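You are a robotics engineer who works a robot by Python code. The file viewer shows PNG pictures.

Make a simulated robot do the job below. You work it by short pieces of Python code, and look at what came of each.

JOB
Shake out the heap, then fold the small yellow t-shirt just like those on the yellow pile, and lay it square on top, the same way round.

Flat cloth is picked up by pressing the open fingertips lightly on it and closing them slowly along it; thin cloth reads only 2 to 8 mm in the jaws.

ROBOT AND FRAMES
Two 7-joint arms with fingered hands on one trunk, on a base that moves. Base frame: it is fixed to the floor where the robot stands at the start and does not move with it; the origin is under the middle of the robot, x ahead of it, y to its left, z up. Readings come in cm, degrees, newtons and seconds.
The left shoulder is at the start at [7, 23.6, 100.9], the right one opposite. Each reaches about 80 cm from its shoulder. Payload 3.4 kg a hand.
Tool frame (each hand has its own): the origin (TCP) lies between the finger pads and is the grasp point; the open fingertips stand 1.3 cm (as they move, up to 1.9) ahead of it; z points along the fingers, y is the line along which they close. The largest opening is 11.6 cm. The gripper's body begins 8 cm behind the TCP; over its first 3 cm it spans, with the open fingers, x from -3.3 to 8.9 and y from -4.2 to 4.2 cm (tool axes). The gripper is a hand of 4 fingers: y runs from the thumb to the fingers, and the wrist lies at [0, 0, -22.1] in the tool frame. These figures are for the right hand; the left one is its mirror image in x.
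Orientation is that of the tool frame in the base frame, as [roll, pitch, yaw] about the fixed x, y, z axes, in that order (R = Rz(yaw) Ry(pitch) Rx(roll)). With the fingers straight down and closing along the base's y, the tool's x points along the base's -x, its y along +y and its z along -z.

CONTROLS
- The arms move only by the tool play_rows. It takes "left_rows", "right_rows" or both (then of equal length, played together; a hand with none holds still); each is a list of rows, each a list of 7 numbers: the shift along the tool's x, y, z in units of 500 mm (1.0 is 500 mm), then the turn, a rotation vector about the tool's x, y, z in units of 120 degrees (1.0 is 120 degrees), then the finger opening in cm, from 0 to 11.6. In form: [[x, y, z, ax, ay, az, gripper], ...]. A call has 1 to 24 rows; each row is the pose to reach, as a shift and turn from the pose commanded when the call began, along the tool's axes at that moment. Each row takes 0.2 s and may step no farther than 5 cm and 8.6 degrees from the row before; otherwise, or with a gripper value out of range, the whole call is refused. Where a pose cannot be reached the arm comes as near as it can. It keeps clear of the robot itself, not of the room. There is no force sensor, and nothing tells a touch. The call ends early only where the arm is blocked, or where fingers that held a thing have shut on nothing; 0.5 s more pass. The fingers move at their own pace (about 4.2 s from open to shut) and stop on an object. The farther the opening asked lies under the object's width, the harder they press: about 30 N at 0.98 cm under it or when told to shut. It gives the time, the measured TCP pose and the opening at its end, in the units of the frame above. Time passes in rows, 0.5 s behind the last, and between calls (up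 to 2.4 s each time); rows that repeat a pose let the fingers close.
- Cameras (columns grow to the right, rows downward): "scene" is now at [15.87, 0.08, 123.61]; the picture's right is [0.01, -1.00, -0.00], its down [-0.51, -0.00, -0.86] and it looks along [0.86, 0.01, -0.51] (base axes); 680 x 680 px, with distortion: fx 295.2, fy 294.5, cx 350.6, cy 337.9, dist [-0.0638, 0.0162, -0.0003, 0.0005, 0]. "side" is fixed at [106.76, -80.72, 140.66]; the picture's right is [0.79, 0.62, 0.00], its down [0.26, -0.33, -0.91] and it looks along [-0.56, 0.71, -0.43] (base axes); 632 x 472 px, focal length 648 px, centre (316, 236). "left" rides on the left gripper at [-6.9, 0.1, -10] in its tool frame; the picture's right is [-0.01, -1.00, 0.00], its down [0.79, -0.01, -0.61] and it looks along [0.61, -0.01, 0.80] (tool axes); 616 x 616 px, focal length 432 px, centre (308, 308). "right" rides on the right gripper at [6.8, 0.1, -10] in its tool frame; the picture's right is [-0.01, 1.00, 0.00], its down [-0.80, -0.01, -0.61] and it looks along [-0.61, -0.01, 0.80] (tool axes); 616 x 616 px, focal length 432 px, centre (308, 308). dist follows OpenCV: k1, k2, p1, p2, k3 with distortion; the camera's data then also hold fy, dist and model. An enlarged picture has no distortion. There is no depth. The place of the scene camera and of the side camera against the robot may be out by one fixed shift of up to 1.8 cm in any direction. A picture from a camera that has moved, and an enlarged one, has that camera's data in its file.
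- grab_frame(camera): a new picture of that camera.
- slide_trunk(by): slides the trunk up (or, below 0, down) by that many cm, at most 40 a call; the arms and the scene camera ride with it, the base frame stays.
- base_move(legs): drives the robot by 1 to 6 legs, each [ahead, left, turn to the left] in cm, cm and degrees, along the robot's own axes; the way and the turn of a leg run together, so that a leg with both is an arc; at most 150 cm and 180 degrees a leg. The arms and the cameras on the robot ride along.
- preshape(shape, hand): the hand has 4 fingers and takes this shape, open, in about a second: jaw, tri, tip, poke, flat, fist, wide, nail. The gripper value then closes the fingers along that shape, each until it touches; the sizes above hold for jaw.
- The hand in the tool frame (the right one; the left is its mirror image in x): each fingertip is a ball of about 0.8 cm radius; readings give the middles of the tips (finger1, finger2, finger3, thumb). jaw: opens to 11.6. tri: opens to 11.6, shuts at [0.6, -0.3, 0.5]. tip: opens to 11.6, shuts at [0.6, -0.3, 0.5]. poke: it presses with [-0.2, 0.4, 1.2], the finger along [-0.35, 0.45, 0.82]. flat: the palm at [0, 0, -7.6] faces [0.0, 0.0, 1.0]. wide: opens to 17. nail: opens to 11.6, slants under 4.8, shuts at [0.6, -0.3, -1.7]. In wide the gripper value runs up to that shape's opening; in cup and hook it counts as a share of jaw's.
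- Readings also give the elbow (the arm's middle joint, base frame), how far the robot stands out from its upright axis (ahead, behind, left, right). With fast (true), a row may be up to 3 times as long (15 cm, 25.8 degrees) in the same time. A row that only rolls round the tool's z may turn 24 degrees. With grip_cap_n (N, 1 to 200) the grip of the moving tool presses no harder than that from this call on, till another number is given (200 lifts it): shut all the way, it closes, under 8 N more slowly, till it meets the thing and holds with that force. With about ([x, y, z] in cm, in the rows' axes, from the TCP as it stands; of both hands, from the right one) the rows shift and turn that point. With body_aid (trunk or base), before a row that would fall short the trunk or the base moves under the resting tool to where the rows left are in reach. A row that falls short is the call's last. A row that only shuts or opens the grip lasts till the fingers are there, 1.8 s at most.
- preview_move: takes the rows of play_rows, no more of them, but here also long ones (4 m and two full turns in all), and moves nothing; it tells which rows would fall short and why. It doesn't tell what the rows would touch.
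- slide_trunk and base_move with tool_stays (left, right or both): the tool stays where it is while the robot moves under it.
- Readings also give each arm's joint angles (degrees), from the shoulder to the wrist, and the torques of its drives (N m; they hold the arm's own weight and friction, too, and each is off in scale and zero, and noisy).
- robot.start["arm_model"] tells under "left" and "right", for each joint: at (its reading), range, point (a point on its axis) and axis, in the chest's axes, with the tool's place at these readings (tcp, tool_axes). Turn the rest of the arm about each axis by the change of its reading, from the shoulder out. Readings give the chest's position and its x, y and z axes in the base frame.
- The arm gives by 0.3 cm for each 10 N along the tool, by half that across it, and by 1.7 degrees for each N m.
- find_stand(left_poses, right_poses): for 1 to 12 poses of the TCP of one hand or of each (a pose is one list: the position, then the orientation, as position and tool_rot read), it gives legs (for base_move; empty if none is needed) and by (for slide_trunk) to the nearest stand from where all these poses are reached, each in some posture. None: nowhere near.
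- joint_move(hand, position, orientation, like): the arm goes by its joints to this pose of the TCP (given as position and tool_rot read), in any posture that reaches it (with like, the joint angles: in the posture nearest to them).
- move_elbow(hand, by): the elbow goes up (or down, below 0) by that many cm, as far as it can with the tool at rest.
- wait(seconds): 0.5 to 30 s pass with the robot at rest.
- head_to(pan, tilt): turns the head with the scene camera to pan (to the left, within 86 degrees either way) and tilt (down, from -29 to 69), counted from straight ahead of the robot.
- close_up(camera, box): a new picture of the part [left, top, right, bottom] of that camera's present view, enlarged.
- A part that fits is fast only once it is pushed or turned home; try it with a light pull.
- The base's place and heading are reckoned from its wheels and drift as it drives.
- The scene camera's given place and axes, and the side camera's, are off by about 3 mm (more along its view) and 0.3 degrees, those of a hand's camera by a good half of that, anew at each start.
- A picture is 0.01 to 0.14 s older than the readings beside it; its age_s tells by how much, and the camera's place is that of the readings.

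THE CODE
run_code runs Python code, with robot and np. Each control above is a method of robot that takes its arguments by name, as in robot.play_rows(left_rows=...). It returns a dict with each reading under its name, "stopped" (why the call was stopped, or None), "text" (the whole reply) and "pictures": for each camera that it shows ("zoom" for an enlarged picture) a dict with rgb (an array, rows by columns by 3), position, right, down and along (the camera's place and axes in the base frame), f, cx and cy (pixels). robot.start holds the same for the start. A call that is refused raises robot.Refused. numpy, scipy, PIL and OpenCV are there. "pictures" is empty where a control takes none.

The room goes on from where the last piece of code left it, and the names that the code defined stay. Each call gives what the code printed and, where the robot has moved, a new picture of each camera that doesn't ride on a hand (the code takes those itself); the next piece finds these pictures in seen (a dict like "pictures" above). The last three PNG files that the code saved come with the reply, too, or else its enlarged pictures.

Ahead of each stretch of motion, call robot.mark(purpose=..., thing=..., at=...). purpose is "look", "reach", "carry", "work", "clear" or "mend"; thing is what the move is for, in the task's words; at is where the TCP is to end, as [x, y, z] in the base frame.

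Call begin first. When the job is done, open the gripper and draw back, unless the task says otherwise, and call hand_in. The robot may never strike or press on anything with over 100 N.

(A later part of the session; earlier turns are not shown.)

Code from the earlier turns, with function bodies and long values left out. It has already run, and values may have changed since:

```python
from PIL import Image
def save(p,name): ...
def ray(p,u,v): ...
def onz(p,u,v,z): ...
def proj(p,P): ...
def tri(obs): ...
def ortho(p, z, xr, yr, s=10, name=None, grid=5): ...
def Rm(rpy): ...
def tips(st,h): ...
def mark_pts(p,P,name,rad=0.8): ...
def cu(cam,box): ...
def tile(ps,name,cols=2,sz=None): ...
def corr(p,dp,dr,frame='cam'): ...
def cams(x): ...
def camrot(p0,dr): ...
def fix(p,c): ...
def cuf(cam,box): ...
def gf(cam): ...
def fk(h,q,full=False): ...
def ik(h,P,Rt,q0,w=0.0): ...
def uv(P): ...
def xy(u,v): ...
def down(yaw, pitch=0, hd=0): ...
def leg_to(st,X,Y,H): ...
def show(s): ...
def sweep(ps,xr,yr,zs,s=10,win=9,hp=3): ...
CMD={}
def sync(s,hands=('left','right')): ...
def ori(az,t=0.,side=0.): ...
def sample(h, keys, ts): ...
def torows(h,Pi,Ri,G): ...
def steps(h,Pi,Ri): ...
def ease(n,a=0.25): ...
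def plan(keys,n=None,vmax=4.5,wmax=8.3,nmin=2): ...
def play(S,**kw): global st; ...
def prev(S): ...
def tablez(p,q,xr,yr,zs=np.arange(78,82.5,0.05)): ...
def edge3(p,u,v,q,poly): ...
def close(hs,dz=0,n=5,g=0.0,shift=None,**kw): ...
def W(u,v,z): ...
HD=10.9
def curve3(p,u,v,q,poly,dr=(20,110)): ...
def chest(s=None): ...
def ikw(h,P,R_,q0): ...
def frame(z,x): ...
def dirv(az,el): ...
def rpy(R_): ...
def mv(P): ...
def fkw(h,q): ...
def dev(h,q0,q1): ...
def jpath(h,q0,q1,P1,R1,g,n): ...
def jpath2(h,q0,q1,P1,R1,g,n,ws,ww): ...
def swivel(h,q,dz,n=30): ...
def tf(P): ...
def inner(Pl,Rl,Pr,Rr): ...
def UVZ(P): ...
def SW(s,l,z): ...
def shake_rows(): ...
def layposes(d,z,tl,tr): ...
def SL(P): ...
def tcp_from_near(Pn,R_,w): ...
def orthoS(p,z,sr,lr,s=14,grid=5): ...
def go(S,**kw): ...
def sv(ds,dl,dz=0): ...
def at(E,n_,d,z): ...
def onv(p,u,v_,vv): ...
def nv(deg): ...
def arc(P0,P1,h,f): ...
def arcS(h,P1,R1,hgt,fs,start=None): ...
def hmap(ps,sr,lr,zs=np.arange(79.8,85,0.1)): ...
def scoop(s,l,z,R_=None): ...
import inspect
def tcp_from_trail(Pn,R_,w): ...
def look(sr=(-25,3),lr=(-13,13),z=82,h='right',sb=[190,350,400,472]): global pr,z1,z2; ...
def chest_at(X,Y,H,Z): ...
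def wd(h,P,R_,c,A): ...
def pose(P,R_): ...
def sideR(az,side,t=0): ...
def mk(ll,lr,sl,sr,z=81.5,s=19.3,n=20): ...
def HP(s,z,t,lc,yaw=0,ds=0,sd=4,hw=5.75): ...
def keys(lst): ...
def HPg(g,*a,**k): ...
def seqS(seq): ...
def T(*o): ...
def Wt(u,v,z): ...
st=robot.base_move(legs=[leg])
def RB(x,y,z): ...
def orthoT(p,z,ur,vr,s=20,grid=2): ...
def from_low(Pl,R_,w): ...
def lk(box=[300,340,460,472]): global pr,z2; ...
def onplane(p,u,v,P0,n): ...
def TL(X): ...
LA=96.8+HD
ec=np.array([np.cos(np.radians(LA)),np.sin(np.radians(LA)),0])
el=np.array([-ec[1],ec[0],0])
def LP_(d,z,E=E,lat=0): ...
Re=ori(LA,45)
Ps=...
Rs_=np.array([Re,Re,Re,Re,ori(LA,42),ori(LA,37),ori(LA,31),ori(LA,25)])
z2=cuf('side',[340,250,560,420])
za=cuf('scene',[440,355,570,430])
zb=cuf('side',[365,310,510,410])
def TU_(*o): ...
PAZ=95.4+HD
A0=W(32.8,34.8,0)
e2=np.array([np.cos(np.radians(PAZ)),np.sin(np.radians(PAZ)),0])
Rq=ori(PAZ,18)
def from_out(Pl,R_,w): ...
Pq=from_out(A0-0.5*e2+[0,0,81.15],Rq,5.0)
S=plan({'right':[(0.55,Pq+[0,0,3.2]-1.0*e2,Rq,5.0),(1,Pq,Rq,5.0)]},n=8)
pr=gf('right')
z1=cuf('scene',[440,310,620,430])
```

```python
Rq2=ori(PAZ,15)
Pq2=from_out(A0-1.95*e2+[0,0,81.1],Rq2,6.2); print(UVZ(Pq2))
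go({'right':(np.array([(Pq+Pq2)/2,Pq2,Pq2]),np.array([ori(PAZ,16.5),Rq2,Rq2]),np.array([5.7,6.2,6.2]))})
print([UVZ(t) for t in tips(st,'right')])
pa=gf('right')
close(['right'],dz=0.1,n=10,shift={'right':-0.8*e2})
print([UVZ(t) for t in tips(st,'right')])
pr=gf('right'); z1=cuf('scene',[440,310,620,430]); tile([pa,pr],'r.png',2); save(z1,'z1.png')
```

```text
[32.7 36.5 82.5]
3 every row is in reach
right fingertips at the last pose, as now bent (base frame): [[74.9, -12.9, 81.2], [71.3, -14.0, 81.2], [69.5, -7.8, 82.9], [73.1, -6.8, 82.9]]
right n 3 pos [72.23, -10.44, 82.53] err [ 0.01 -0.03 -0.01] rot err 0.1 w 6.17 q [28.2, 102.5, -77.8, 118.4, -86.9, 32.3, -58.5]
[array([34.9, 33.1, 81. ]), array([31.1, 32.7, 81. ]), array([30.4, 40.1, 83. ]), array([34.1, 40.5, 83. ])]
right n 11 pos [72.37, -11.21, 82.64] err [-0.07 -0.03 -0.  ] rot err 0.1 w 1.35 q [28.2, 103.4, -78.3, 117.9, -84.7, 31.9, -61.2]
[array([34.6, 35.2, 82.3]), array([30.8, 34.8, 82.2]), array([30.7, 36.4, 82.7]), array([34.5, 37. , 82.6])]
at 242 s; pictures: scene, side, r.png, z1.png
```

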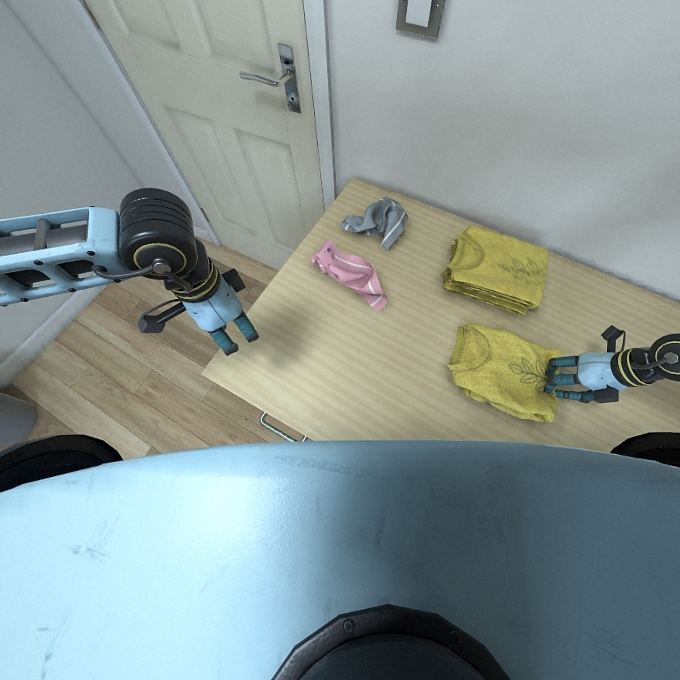

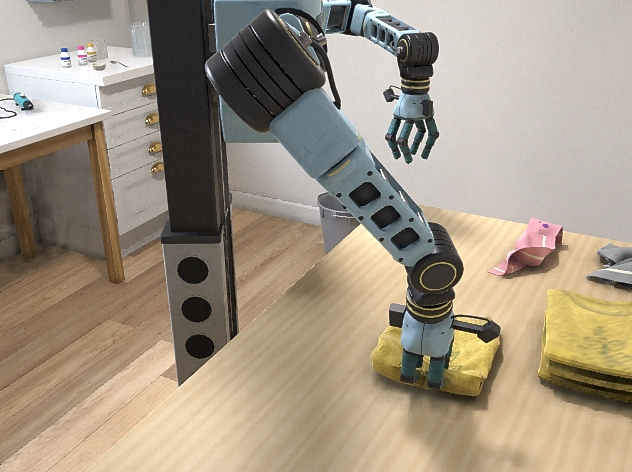

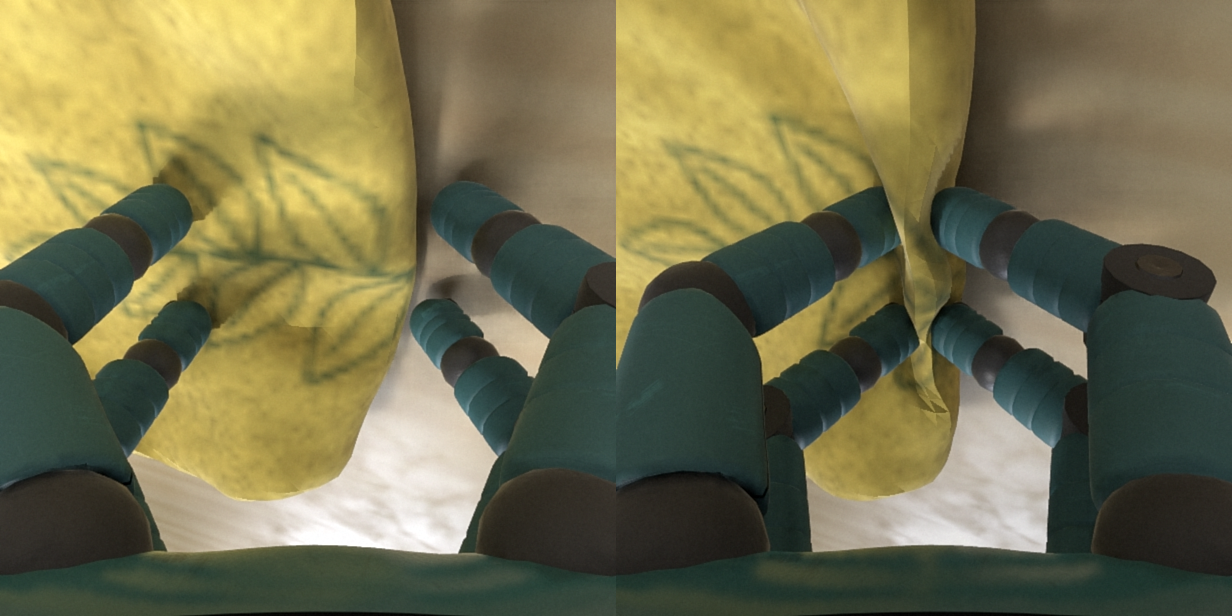

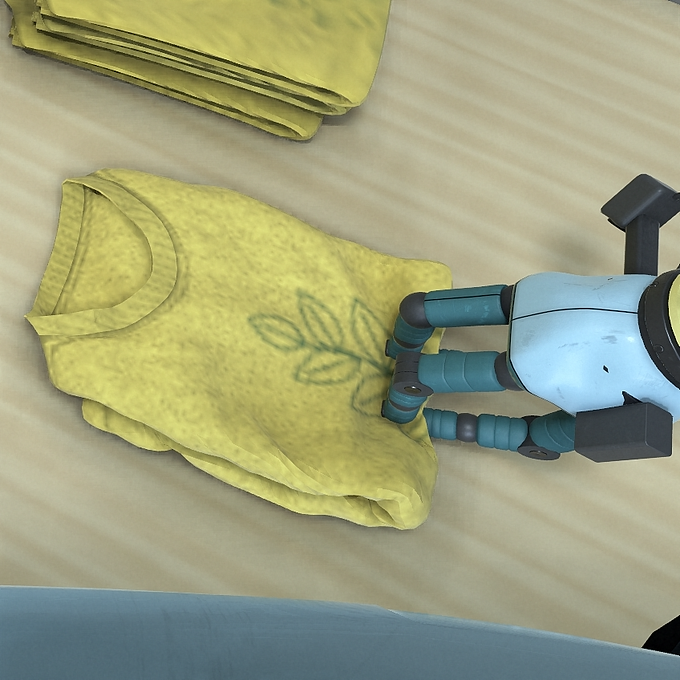

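```python
P0=CMD['right'][0].copy()
robot.mark(purpose='carry',thing='folded small yellow t-shirt',at=list(W(56,46,88.5)))
S=plan({'right':[(0.4,P0+[0,0,4]+1.0*e2,ori(PAZ,15),0),(1,P0+[0,0,11]+6*e2+W(1.5,0,0)-W(0,0,0),ori(PAZ,10),0)]},n=8)
go(S)
pr=gf('right'); z1=cuf('scene',[420,250,660,440]); z2=cuf('side',[350,220,560,420]); tile([pr,z2],'r.png',2); save(z1,'z1.png')
```

```text
8 every row is in reach
right fingertips at the last pose, as now bent (base frame): [[74.2, -5.3, 93.3], [70.6, -6.5, 93.3], [70.2, -4.9, 93.6], [73.7, -3.6, 93.5]]
right n 8 pos [72.16, -5.2, 93.64] err [-0.07 -0.06 -0.  ] rot err 0.1 w 1.39 q [35.2, 108.5, -60.7, 133.2, -88.0, 54.5, -41.0]
at 245 s; pictures: scene, side, r.png, z1.png
```

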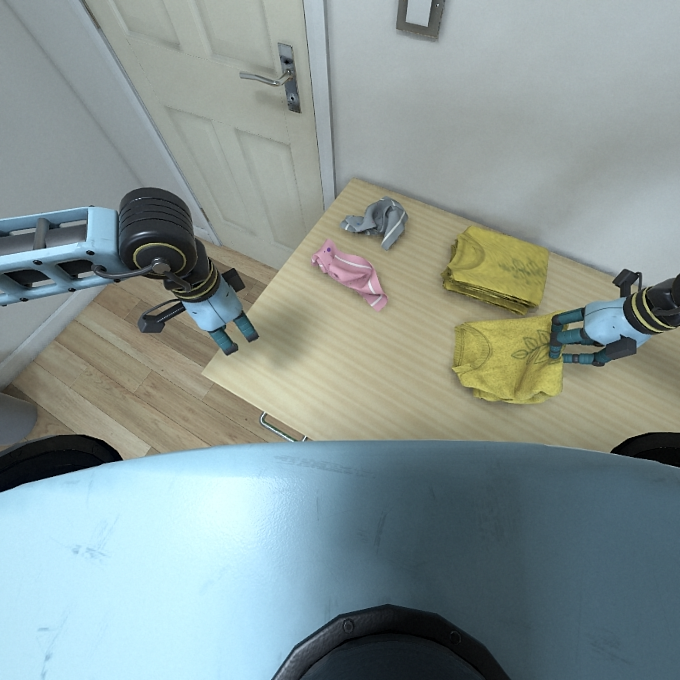

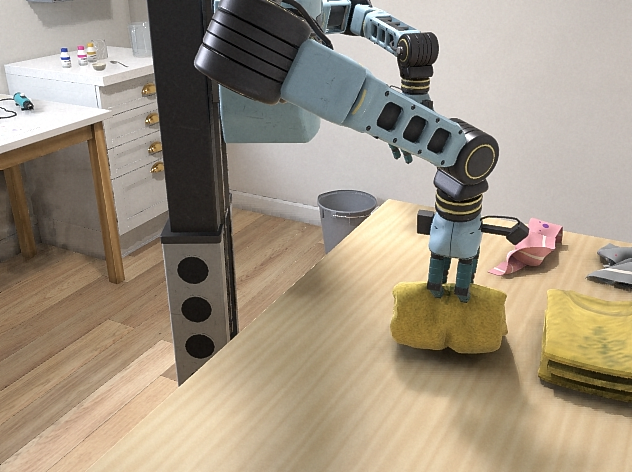

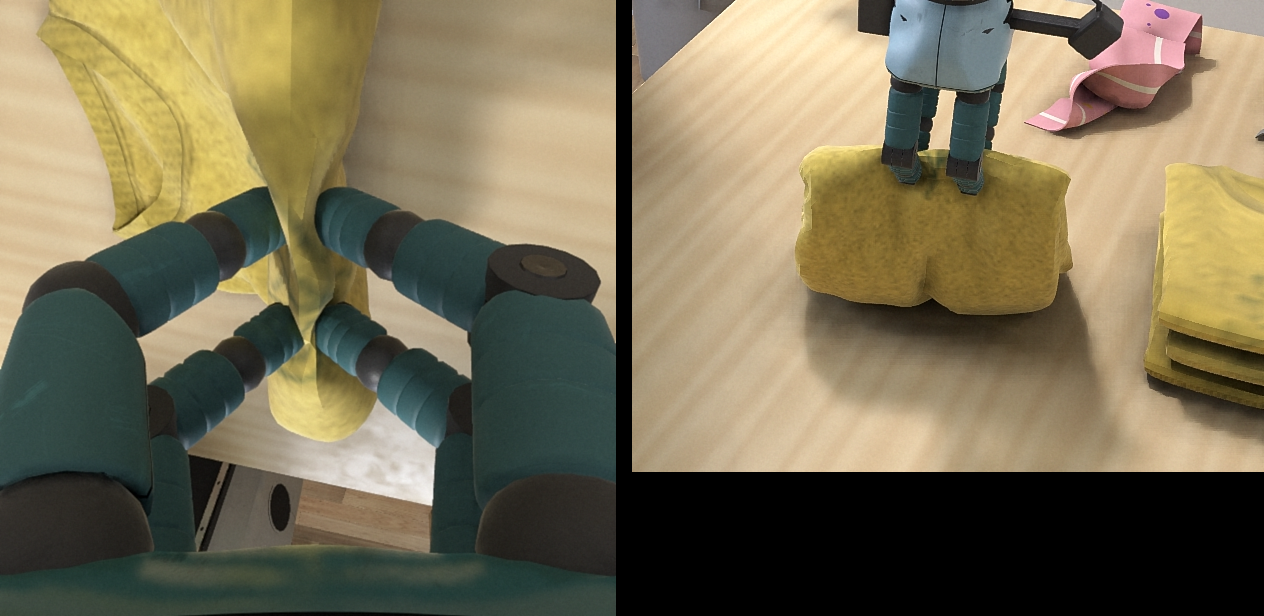

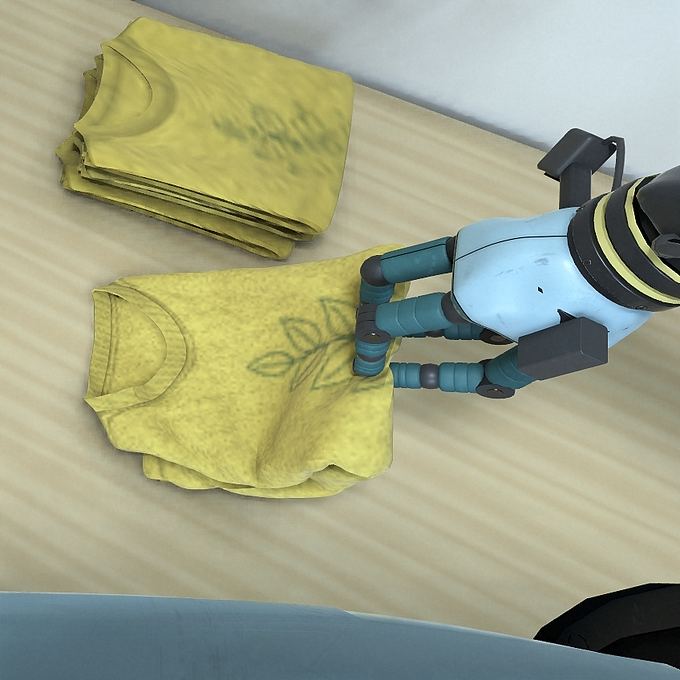

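```python
EP=W(55.9,46.1,0)
def PP(d,z,lat=0): return LP_(d,z,EP,lat)
K=[(0.25,W(34,51,104),ori(PAZ,8),0),(0.45,W(37.5,58,110.5),ori(LA,12),0),(0.8,W(48.5,64,111),ori(LA,25),0),(1,PP(19.5,109.5),ori(LA,32),0)]
full=[(0.5*t,*r) for t,*r in K]+[(0.62,PP(15,103),ori(LA,38),0),(0.74,PP(9,98),ori(LA,42),0),(0.86,PP(3,93),ori(LA,45),0),(0.94,PP(0,88.7),ori(LA,45),0),(1,PP(-5,91),ori(LA,42),0)]
r=prev(plan({'right':full},n=24))
if r['text'].startswith('every'):
    go(plan({'right':K},vmax=2.8))
    pr=gf('right'); z1=cuf('scene',[400,110,660,340]); z2=cuf('side',[470,100,632,400]); tile([pr,z2],'r.png',2); save(z1,'z1.png')
```

```text
24 every row is in reach
right fingertips at the last pose, as now bent (base frame): [[96.7, -1.3, 90.3], [93.1, -2.4, 90.3], [92.7, -1.2, 91.4], [96.3, 0.1, 91.6]]
28 every row is in reach
right fingertips at the last pose, as now bent (base frame): [[89.3, 22.0, 108.9], [85.6, 20.8, 108.9], [85.2, 22.2, 109.8], [88.8, 23.5, 109.9]]
right n 28 pos [87.27, 21.99, 109.54] err [-0.04 -0.03  0.04] rot err 0.1 w 1.39 q [67.3, 44.6, -43.8, 74.5, -91.0, 91.0, -45.6]
at 254 s; pictures: scene, side, r.png, z1.png
```

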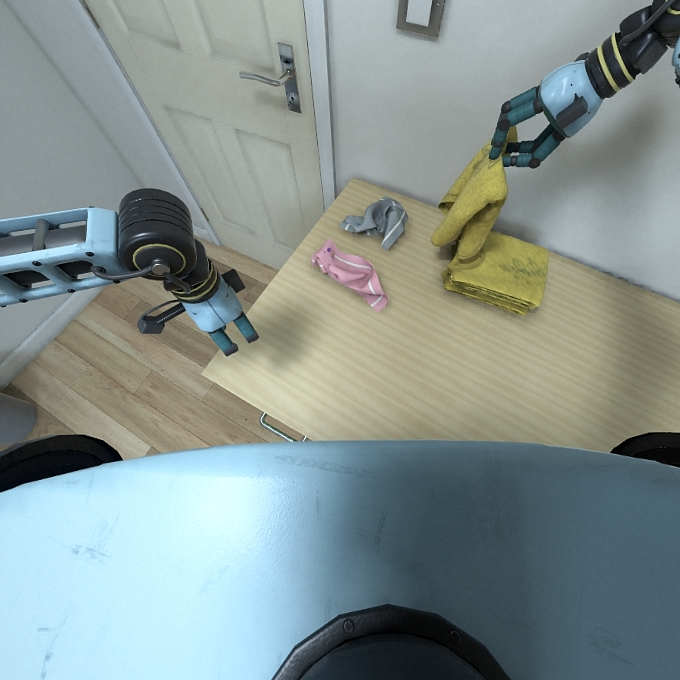

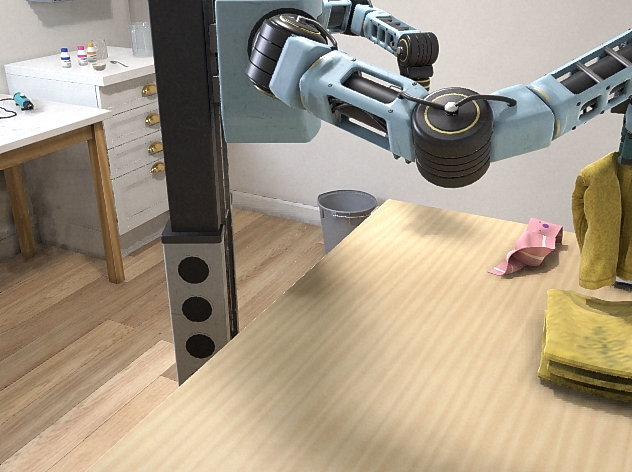

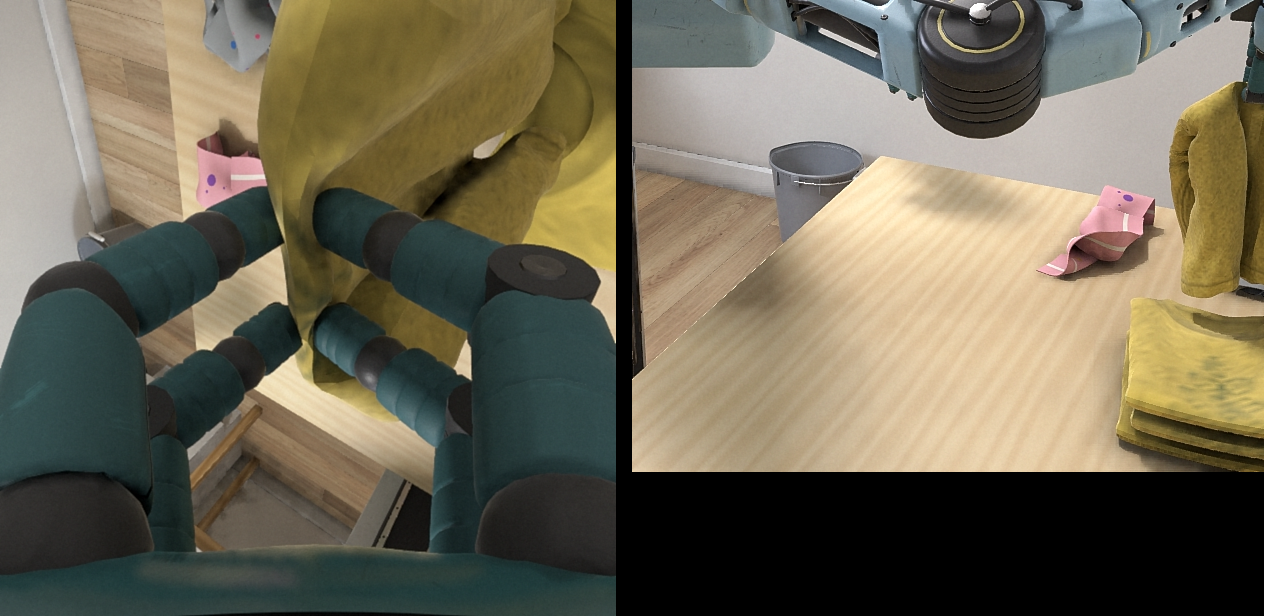

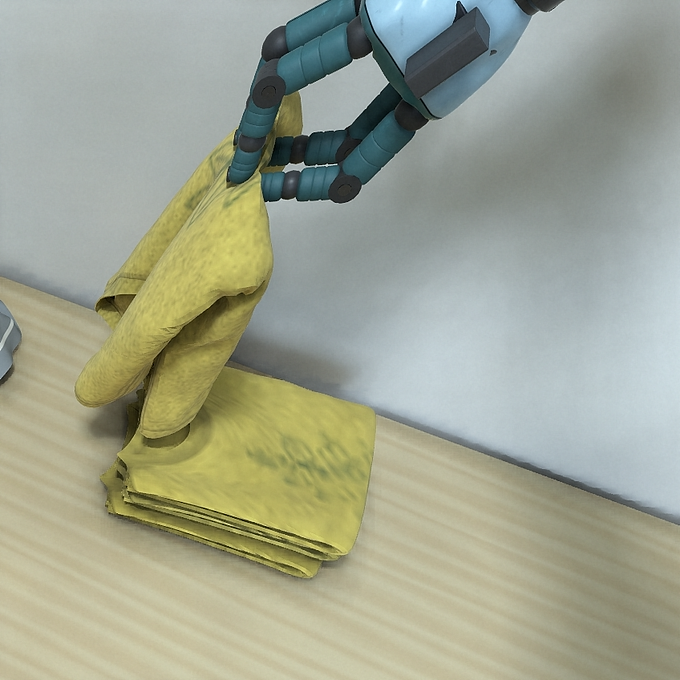

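```python
zb=cuf('side',[540,140,632,320]); zc=cuf('scene',[420,130,540,280]); tile([zb,zc],'r.png',2)
def DL(X): 
    d=np.array(X)-EP; return np.array([d@ec,d@el,X[2]]).round(1)
print(DL(st['right_position']))
X,e=tri([(z1,143,434),(z2,1184-632,292)]);print('hem near',DL(X),e)
X,e=tri([(z1,165,438),(z2,1205-632,298)]);print('hem near2',DL(X),e)
for lat in (5,6.5,8): print(lat,'shoulder near',DL(onplane(z1,82,402,EP+lat*el,el)),'hem',DL(onplane(z1,143,434,EP+lat*el,el)))
for lat in (-4,-6): print(lat,'collar far',DL(onplane(z1,96,308,EP+lat*el,el)))
print([DL(W(*p,85.6)) for p in ((47.6,43.9),(64.8,45.3),(45.1,62.5),(62.9,64.3),(48.2,65.5),(58,66.4))])
```

```text
[ 19.5   0.  109.5]
hem near [18.6  4.5 87.6] [0.37, 0.37]
hem near2 [16.8  3.2 87.6] [0.45, 0.45]
5 shoulder near [24.9  5.  90.2] hem [18.8  5.  88.6]
6.5 shoulder near [24.9  6.5 91.8] hem [19.1  6.5 90.2]
8 shoulder near [24.9  8.  93.4] hem [19.3  8.  91.8]
-4 collar far [26.5 -4.  92.4]
-6 collar far [26.5 -6.  90.7]
[array([-1.2,  8.5, 85.6]), array([-1.8, -8.7, 85.6]), array([17.6,  8.8, 85.6]), array([17.3, -9.1, 85.6]), array([20.2,  5.4, 85.6]), array([19.9, -4.5, 85.6])]
at 254 s; pictures: r.png
```

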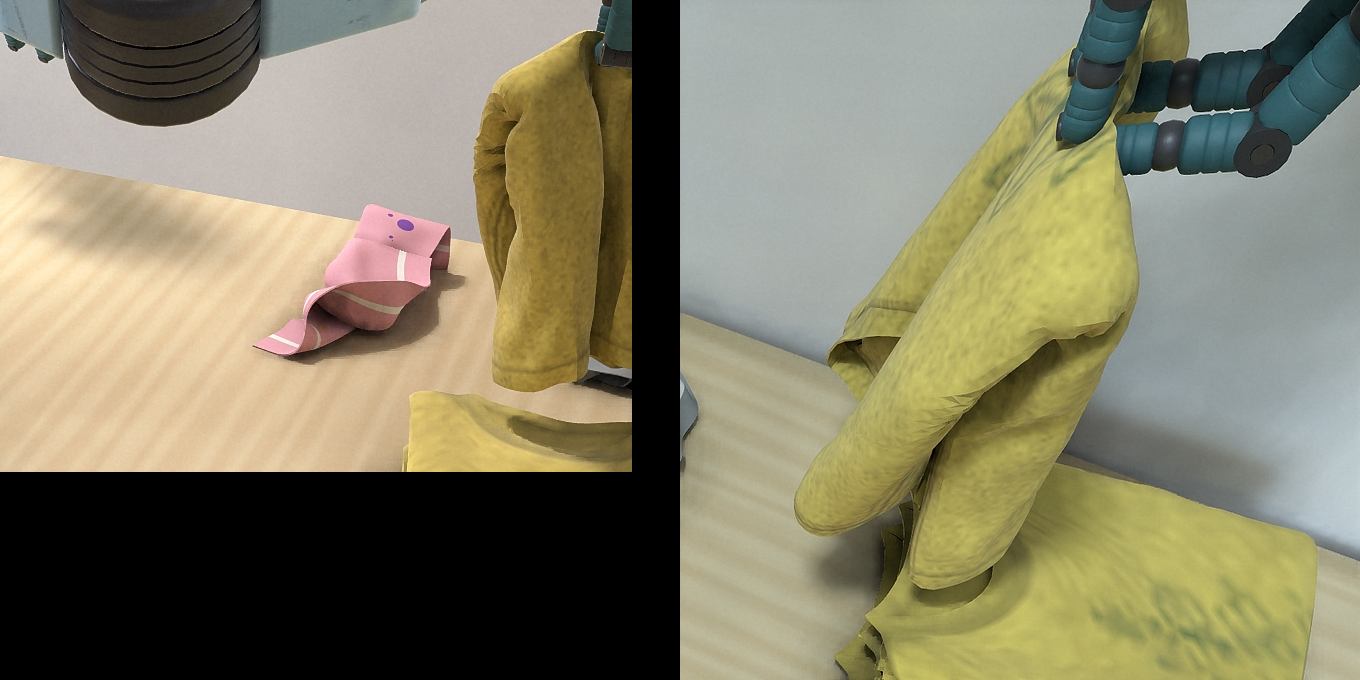

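```python
K=[(0.25,PP(22.5,107.5,1.5),ori(LA,32),0),(0.4,PP(22,105.5,1.6),ori(LA,34),0),(0.7,PP(16.5,102.5,1.6),ori(LA,38),0),(1,PP(10.5,98.5,1.2),ori(LA,42),0)]
go(plan({'right':K},n=12))
pr=gf('right'); z1=cuf('scene',[410,170,610,340]); z2=cuf('side',[500,200,632,410]); tile([pr,z2],'r.png',2); save(z1,'z1.png')
```

```text
12 every row is in reach
right fingertips at the last pose, as now bent (base frame): [[90.8, 13.2, 98.0], [87.2, 12.0, 97.8], [86.8, 13.2, 98.9], [90.4, 14.6, 99.0]]
right n 12 pos [88.84, 12.97, 98.49] err [-0.06 -0.11 -0.01] rot err 0.2 w 1.35 q [41.5, 59.2, -35.5, 77.1, -76.4, 75.8, -66.7]
at 257 s; pictures: scene, side, r.png, z1.png
```

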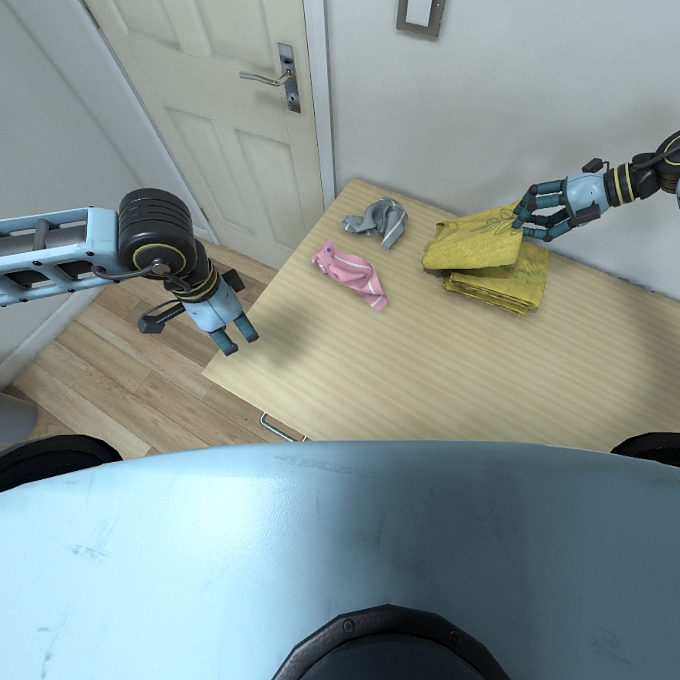

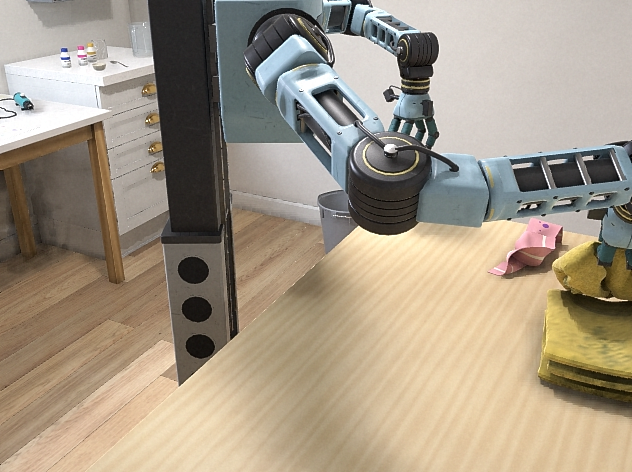

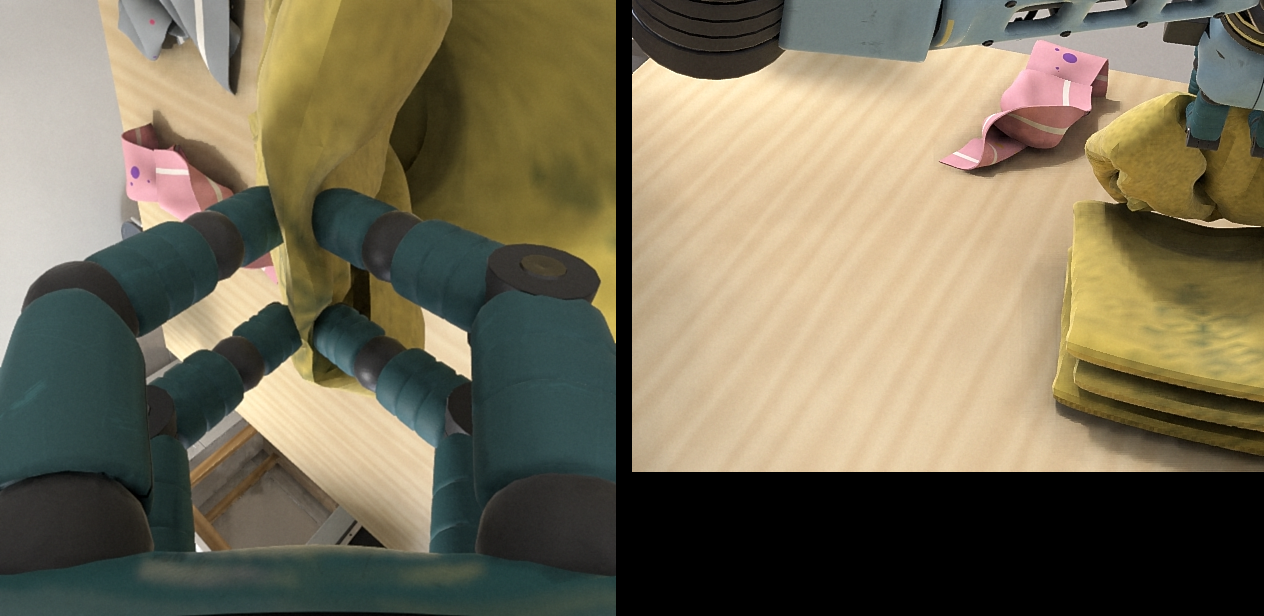

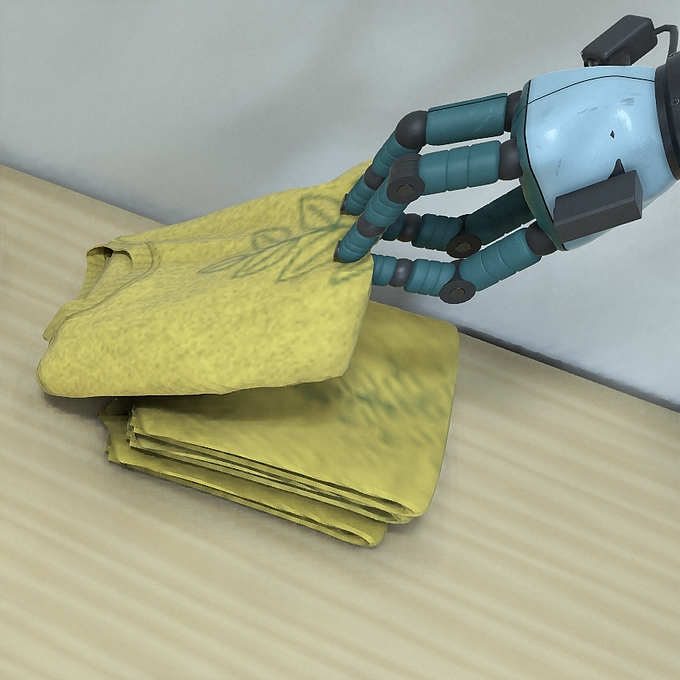

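```python
K=[(0.45,PP(5.5,94,0.6),ori(LA,45),0),(0.8,PP(2,90.3,0.2),ori(LA,45),0),(1,PP(0.8,89.0,0.1),ori(LA,45),0)]
go(plan({'right':K},n=9))
pr=gf('right'); z1=cuf('scene',[410,180,590,340]); z2=cuf('side',[500,230,632,410]); tile([pr,z2],'r.png',2); save(z1,'z1.png')
Image.fromarray(orthoT(z1,88.3,(38,70),(40,72),s=24)).save('o.png')
```

```text
9 every row is in reach
right fingertips at the last pose, as now bent (base frame): [[94.8, 4.3, 88.4], [91.2, 3.2, 88.4], [90.8, 4.3, 89.5], [94.4, 5.6, 89.6]]
right n 9 pos [92.87, 4.06, 89.02] err [-0.03 -0.11  0.02] rot err 0.1 w 1.35 q [37.5, 54.7, -33.8, 49.2, -70.9, 79.5, -95.1]
at 260 s; pictures: scene, side, r.png, z1.png, o.png
```

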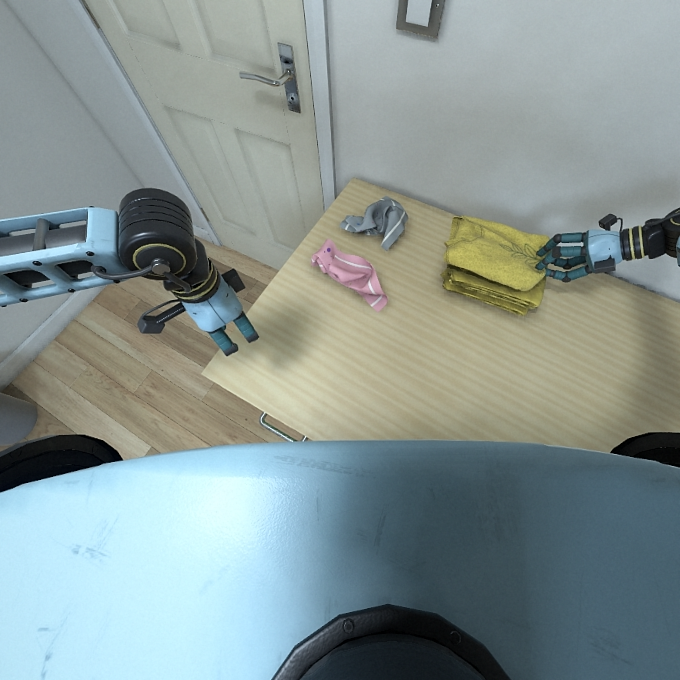

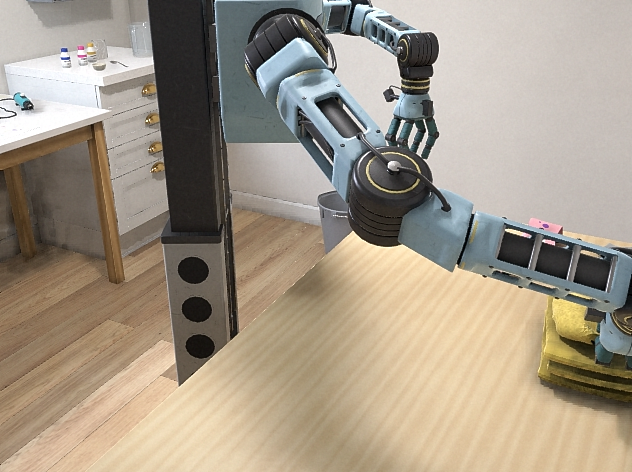

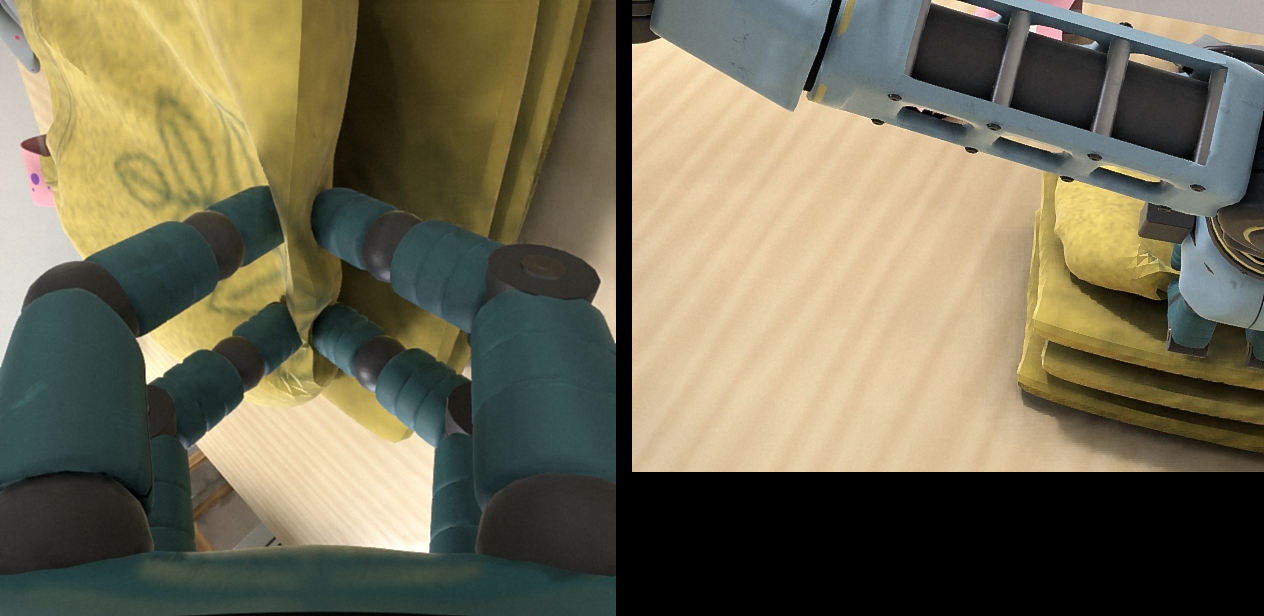

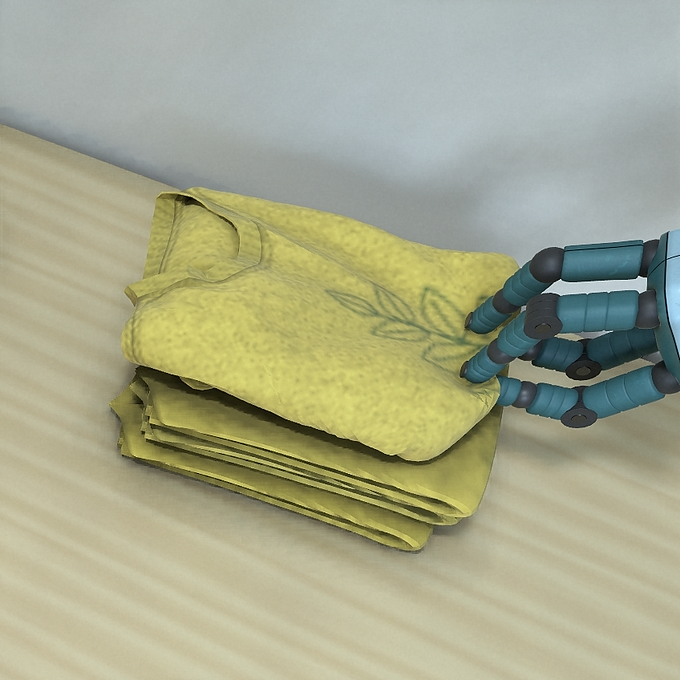

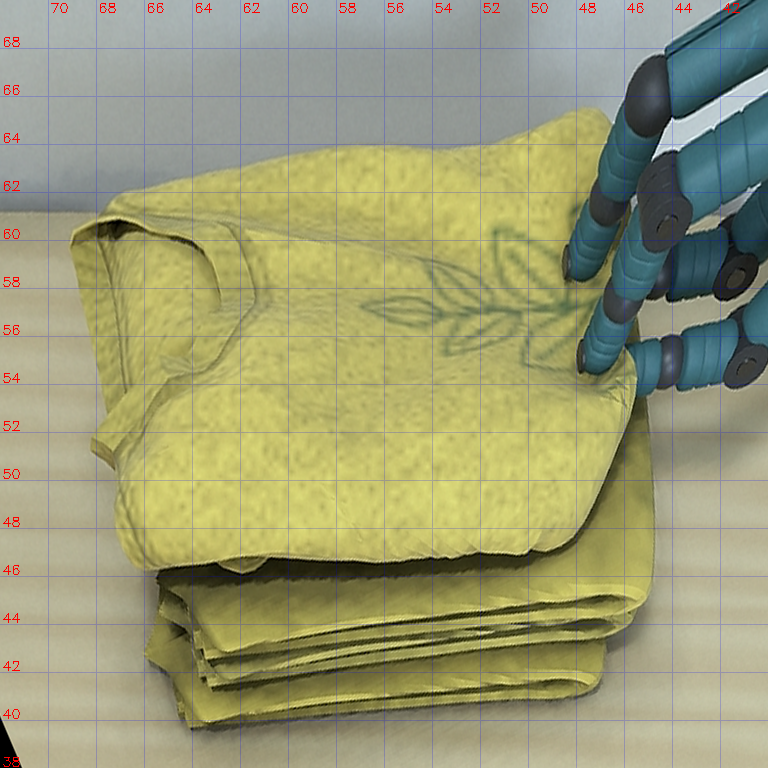

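```python
Re=ori(LA,45)
robot.mark(purpose='carry',thing='folded small yellow t-shirt',at=list(PP(-0.5,88.6)))
Ps=np.array([PP(0.4,88.85,0.1),PP(-0.2,88.7,0.1),PP(-0.5,88.6,0.1),PP(-0.5,88.7,0.1),PP(-0.7,88.9,0.1),PP(-1.3,89.2,0.1),PP(-2.4,89.6,0.1),PP(-3.6,90.2,0.8),PP(-4.3,91.2,2.5),PP(-4.3,92.3,4.5),PP(-3.8,93,6)])
Rs_=np.array([Re]*7+[ori(LA,42),ori(LA,37),ori(LA,33),ori(LA,30)])
G=np.array([0,0,0,2.2,3,3.4,3.6,4,4,4,4.])
go({'right':(Ps[:3],Rs_[:3],G[:3])})
robot.mark(purpose='clear',thing='folded small yellow t-shirt',at=list(Ps[-1]))
go({'right':(Ps[3:],Rs_[3:],G[3:])})
pr=gf('right'); z1=cuf('scene',[420,195,570,330]); z2=cuf('side',[500,230,632,410]); tile([pr,z2],'r.png',2); save(z1,'z1.png')
Image.fromarray(orthoT(z1,88.3,(38,70),(40,72),s=24)).save('o.png')
```

```text
3 every row is in reach
right fingertips at the last pose, as now bent (base frame): [[95.2, 3.0, 88.0], [91.6, 1.9, 88.0], [91.2, 3.0, 89.1], [94.8, 4.5, 89.2]]
right n 3 pos [93.29, 2.82, 88.58] err [-0.   -0.11 -0.02] rot err 0.0 w 1.35 q [38.2, 54.4, -33.8, 45.8, -70.9, 80.8, -97.8]
8 every row is in reach
right fingertips at the last pose, as now bent (base frame): [[90.7, -2.0, 92.6], [87.0, -3.1, 92.5], [86.6, -1.8, 93.3], [90.1, -0.4, 93.3]]
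right n 8 pos [88.7, -2.13, 93.02] err [ 0.03 -0.13  0.02] rot err 0.1 w 3.99 q [22.2, 79.1, -32.6, 82.1, -68.9, 70.8, -79.1]
at 264 s; pictures: scene, side, r.png, z1.png, o.png
```

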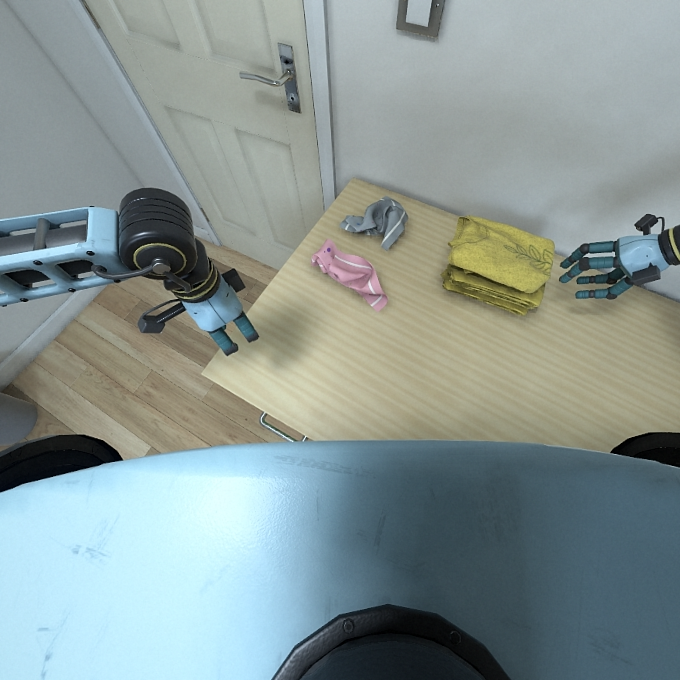

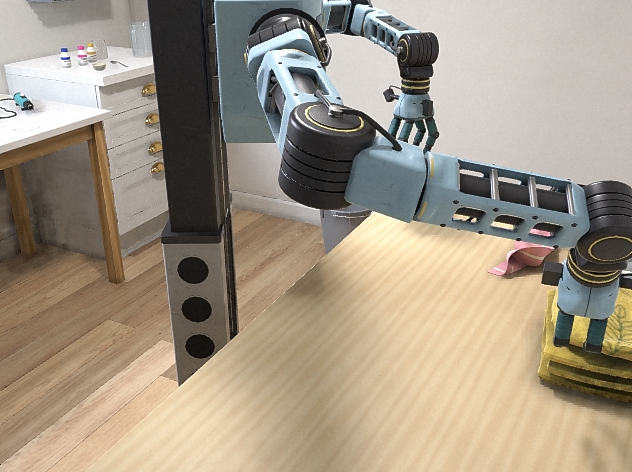

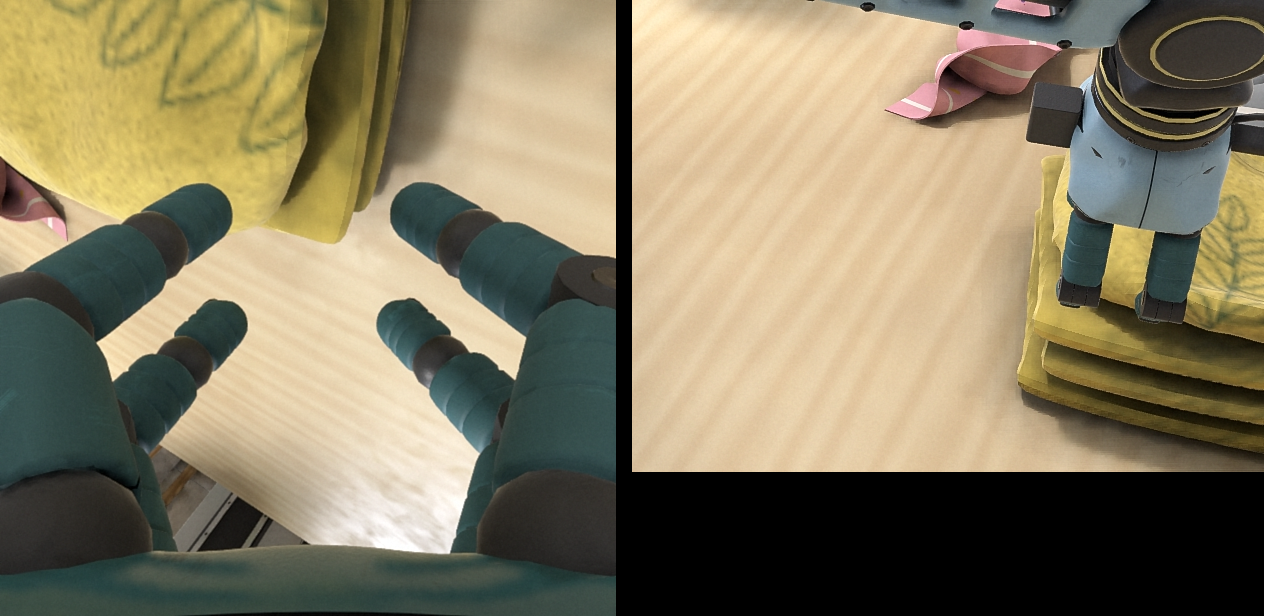

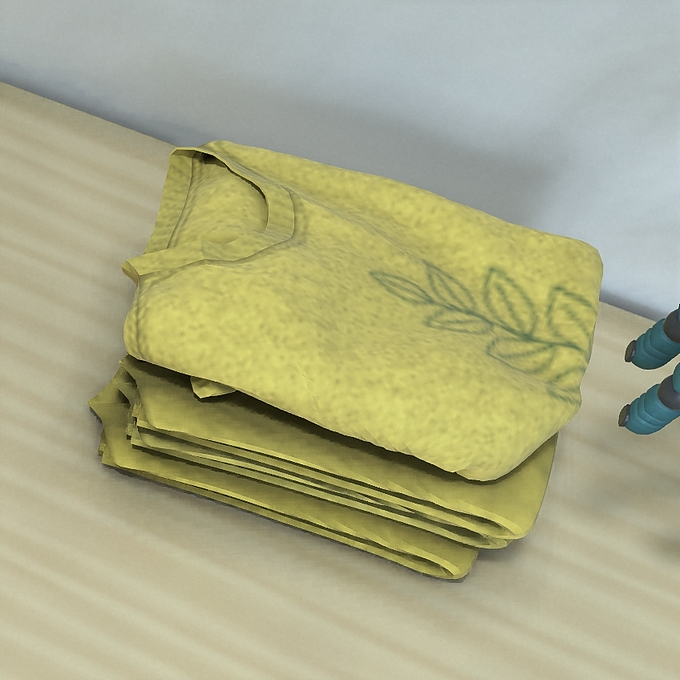

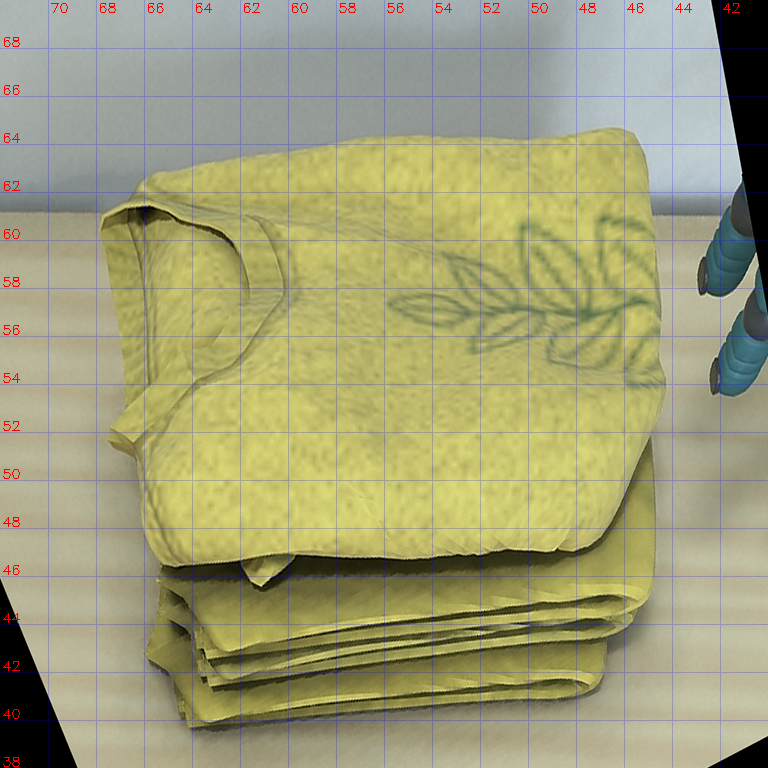

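```python
from scipy.ndimage import gaussian_filter
def hmapT(ps,ur,vr,zs=np.arange(85,93,0.1),step=2,th=0.45):
    sc=[]
    for z in zs:
        g=[np.log(orthoT(p,z,ur,vr,12,0).astype(np.float32)[...,:2].sum(-1)+10) for p in ps]
        g=[gaussian_filter(k,0.9)-gaussian_filter(k,4) for k in g]
        sc.append(gaussian_filter(g[0]*g[1],9)/np.sqrt(gaussian_filter(g[0]**2,9)*gaussian_filter(g[1]**2,9)+1e-10))
    sc=np.array(sc);H=zs[sc.argmax(0)];Q=sc.max(0);vs=range(int(vr[1])-1,int(vr[0]),-step)
    print('    '+' '.join('%4d'%l for l in vs))
    for u_ in range(int(ur[1])-1,int(ur[0]),-1):
        i=int((ur[1]-u_)*12);print('%3d '%u_+' '.join('%4.1f'%H[i,int((vr[1]-l)*12)] if Q[i,int((vr[1]-l)*12)]>th else '   .' for l in vs))
hmapT([z1,pr],(43,58),(42,64),step=1)
print(UVZ(z1['position']),UVZ(pr['position']))
zb=cuf('side',[560,265,632,365]); za=cuf('scene',[440,245,550,310]); tile([za,zb],'r.png',2)
print(TU_((z1,490,351),(pr,163,106)),TU_((z1,428,321),(pr,105,65)),TU_((z1,552,396),(pr,243,151)))
```

```text
63   62   61   60   59   58   57   56   55   54   53   52   51   50   49   48   47   46   45   44   43
 57    .    .    .    .    .    .    .    .    .    .    .    .    .    .    .    .    . 92.2 92.1    . 89.2
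 56    .    .    .    .    .    .    .    .    .    .    . 89.5 89.5    .    .    .    .    .    . 85.7 89.2
 55    .    .    .    .    .    . 86.1    .    .    .    . 89.5    .    .    .    .    .    .    .    . 92.4
 54    .    .    .    .    .    .    .    .    .    .    .    .    .    .    .    .    .    .    .    . 92.4
 53    .    .    .    .    .    .    .    .    .    .    .    .    .    .    .    .    .    .    . 92.3    .
 52    .    .    .    .    .    .    .    .    .    .    .    .    .    .    .    .    . 87.6 87.6 87.6 91.6
 51    .    .    .    .    .    .    .    .    .    .    .    .    .    .    .    . 87.1 87.3 87.4 87.5 91.2
 50    .    .    .    .    .    .    .    .    .    .    . 87.0 86.9 86.9    .    . 87.0 87.1 87.1 87.1 91.2
 49    .    .    .    .    .    .    .    .    .    .    .    . 86.9 86.9    .    .    . 86.9 86.9    .    .
 48    .    .    .    .    .    .    .    .    .    .    . 85.1 86.9 86.9    .    .    .    .    .    .    .
 47    .    .    .    .    .    .    .    .    .    .    .    .    .    .    .    .    .    .    .    .    .
 46    .    .    .    .    .    .    .    .    .    .    .    .    .    .    .    . 85.1    .    .    .    .
 45    .    .    .    .    .    .    .    .    .    .    .    .    .    .    .    . 89.3 89.3    .    . 88.0
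 44    .    . 86.3    .    .    .    .    .    .    .    .    .    .    .    .    . 87.6    .    .    . 89.3
[  0.3  65.5 140.1] [ 57.8  37.4 101.7]
(array([53. , 49.6, 90.2]), [0.21, 0.21]) (array([53.6, 52.6, 89.9]), [0.24, 0.24]) (array([52.1, 46.2, 89.9]), [0.09, 0.09])
at 264 s; pictures: r.png
```

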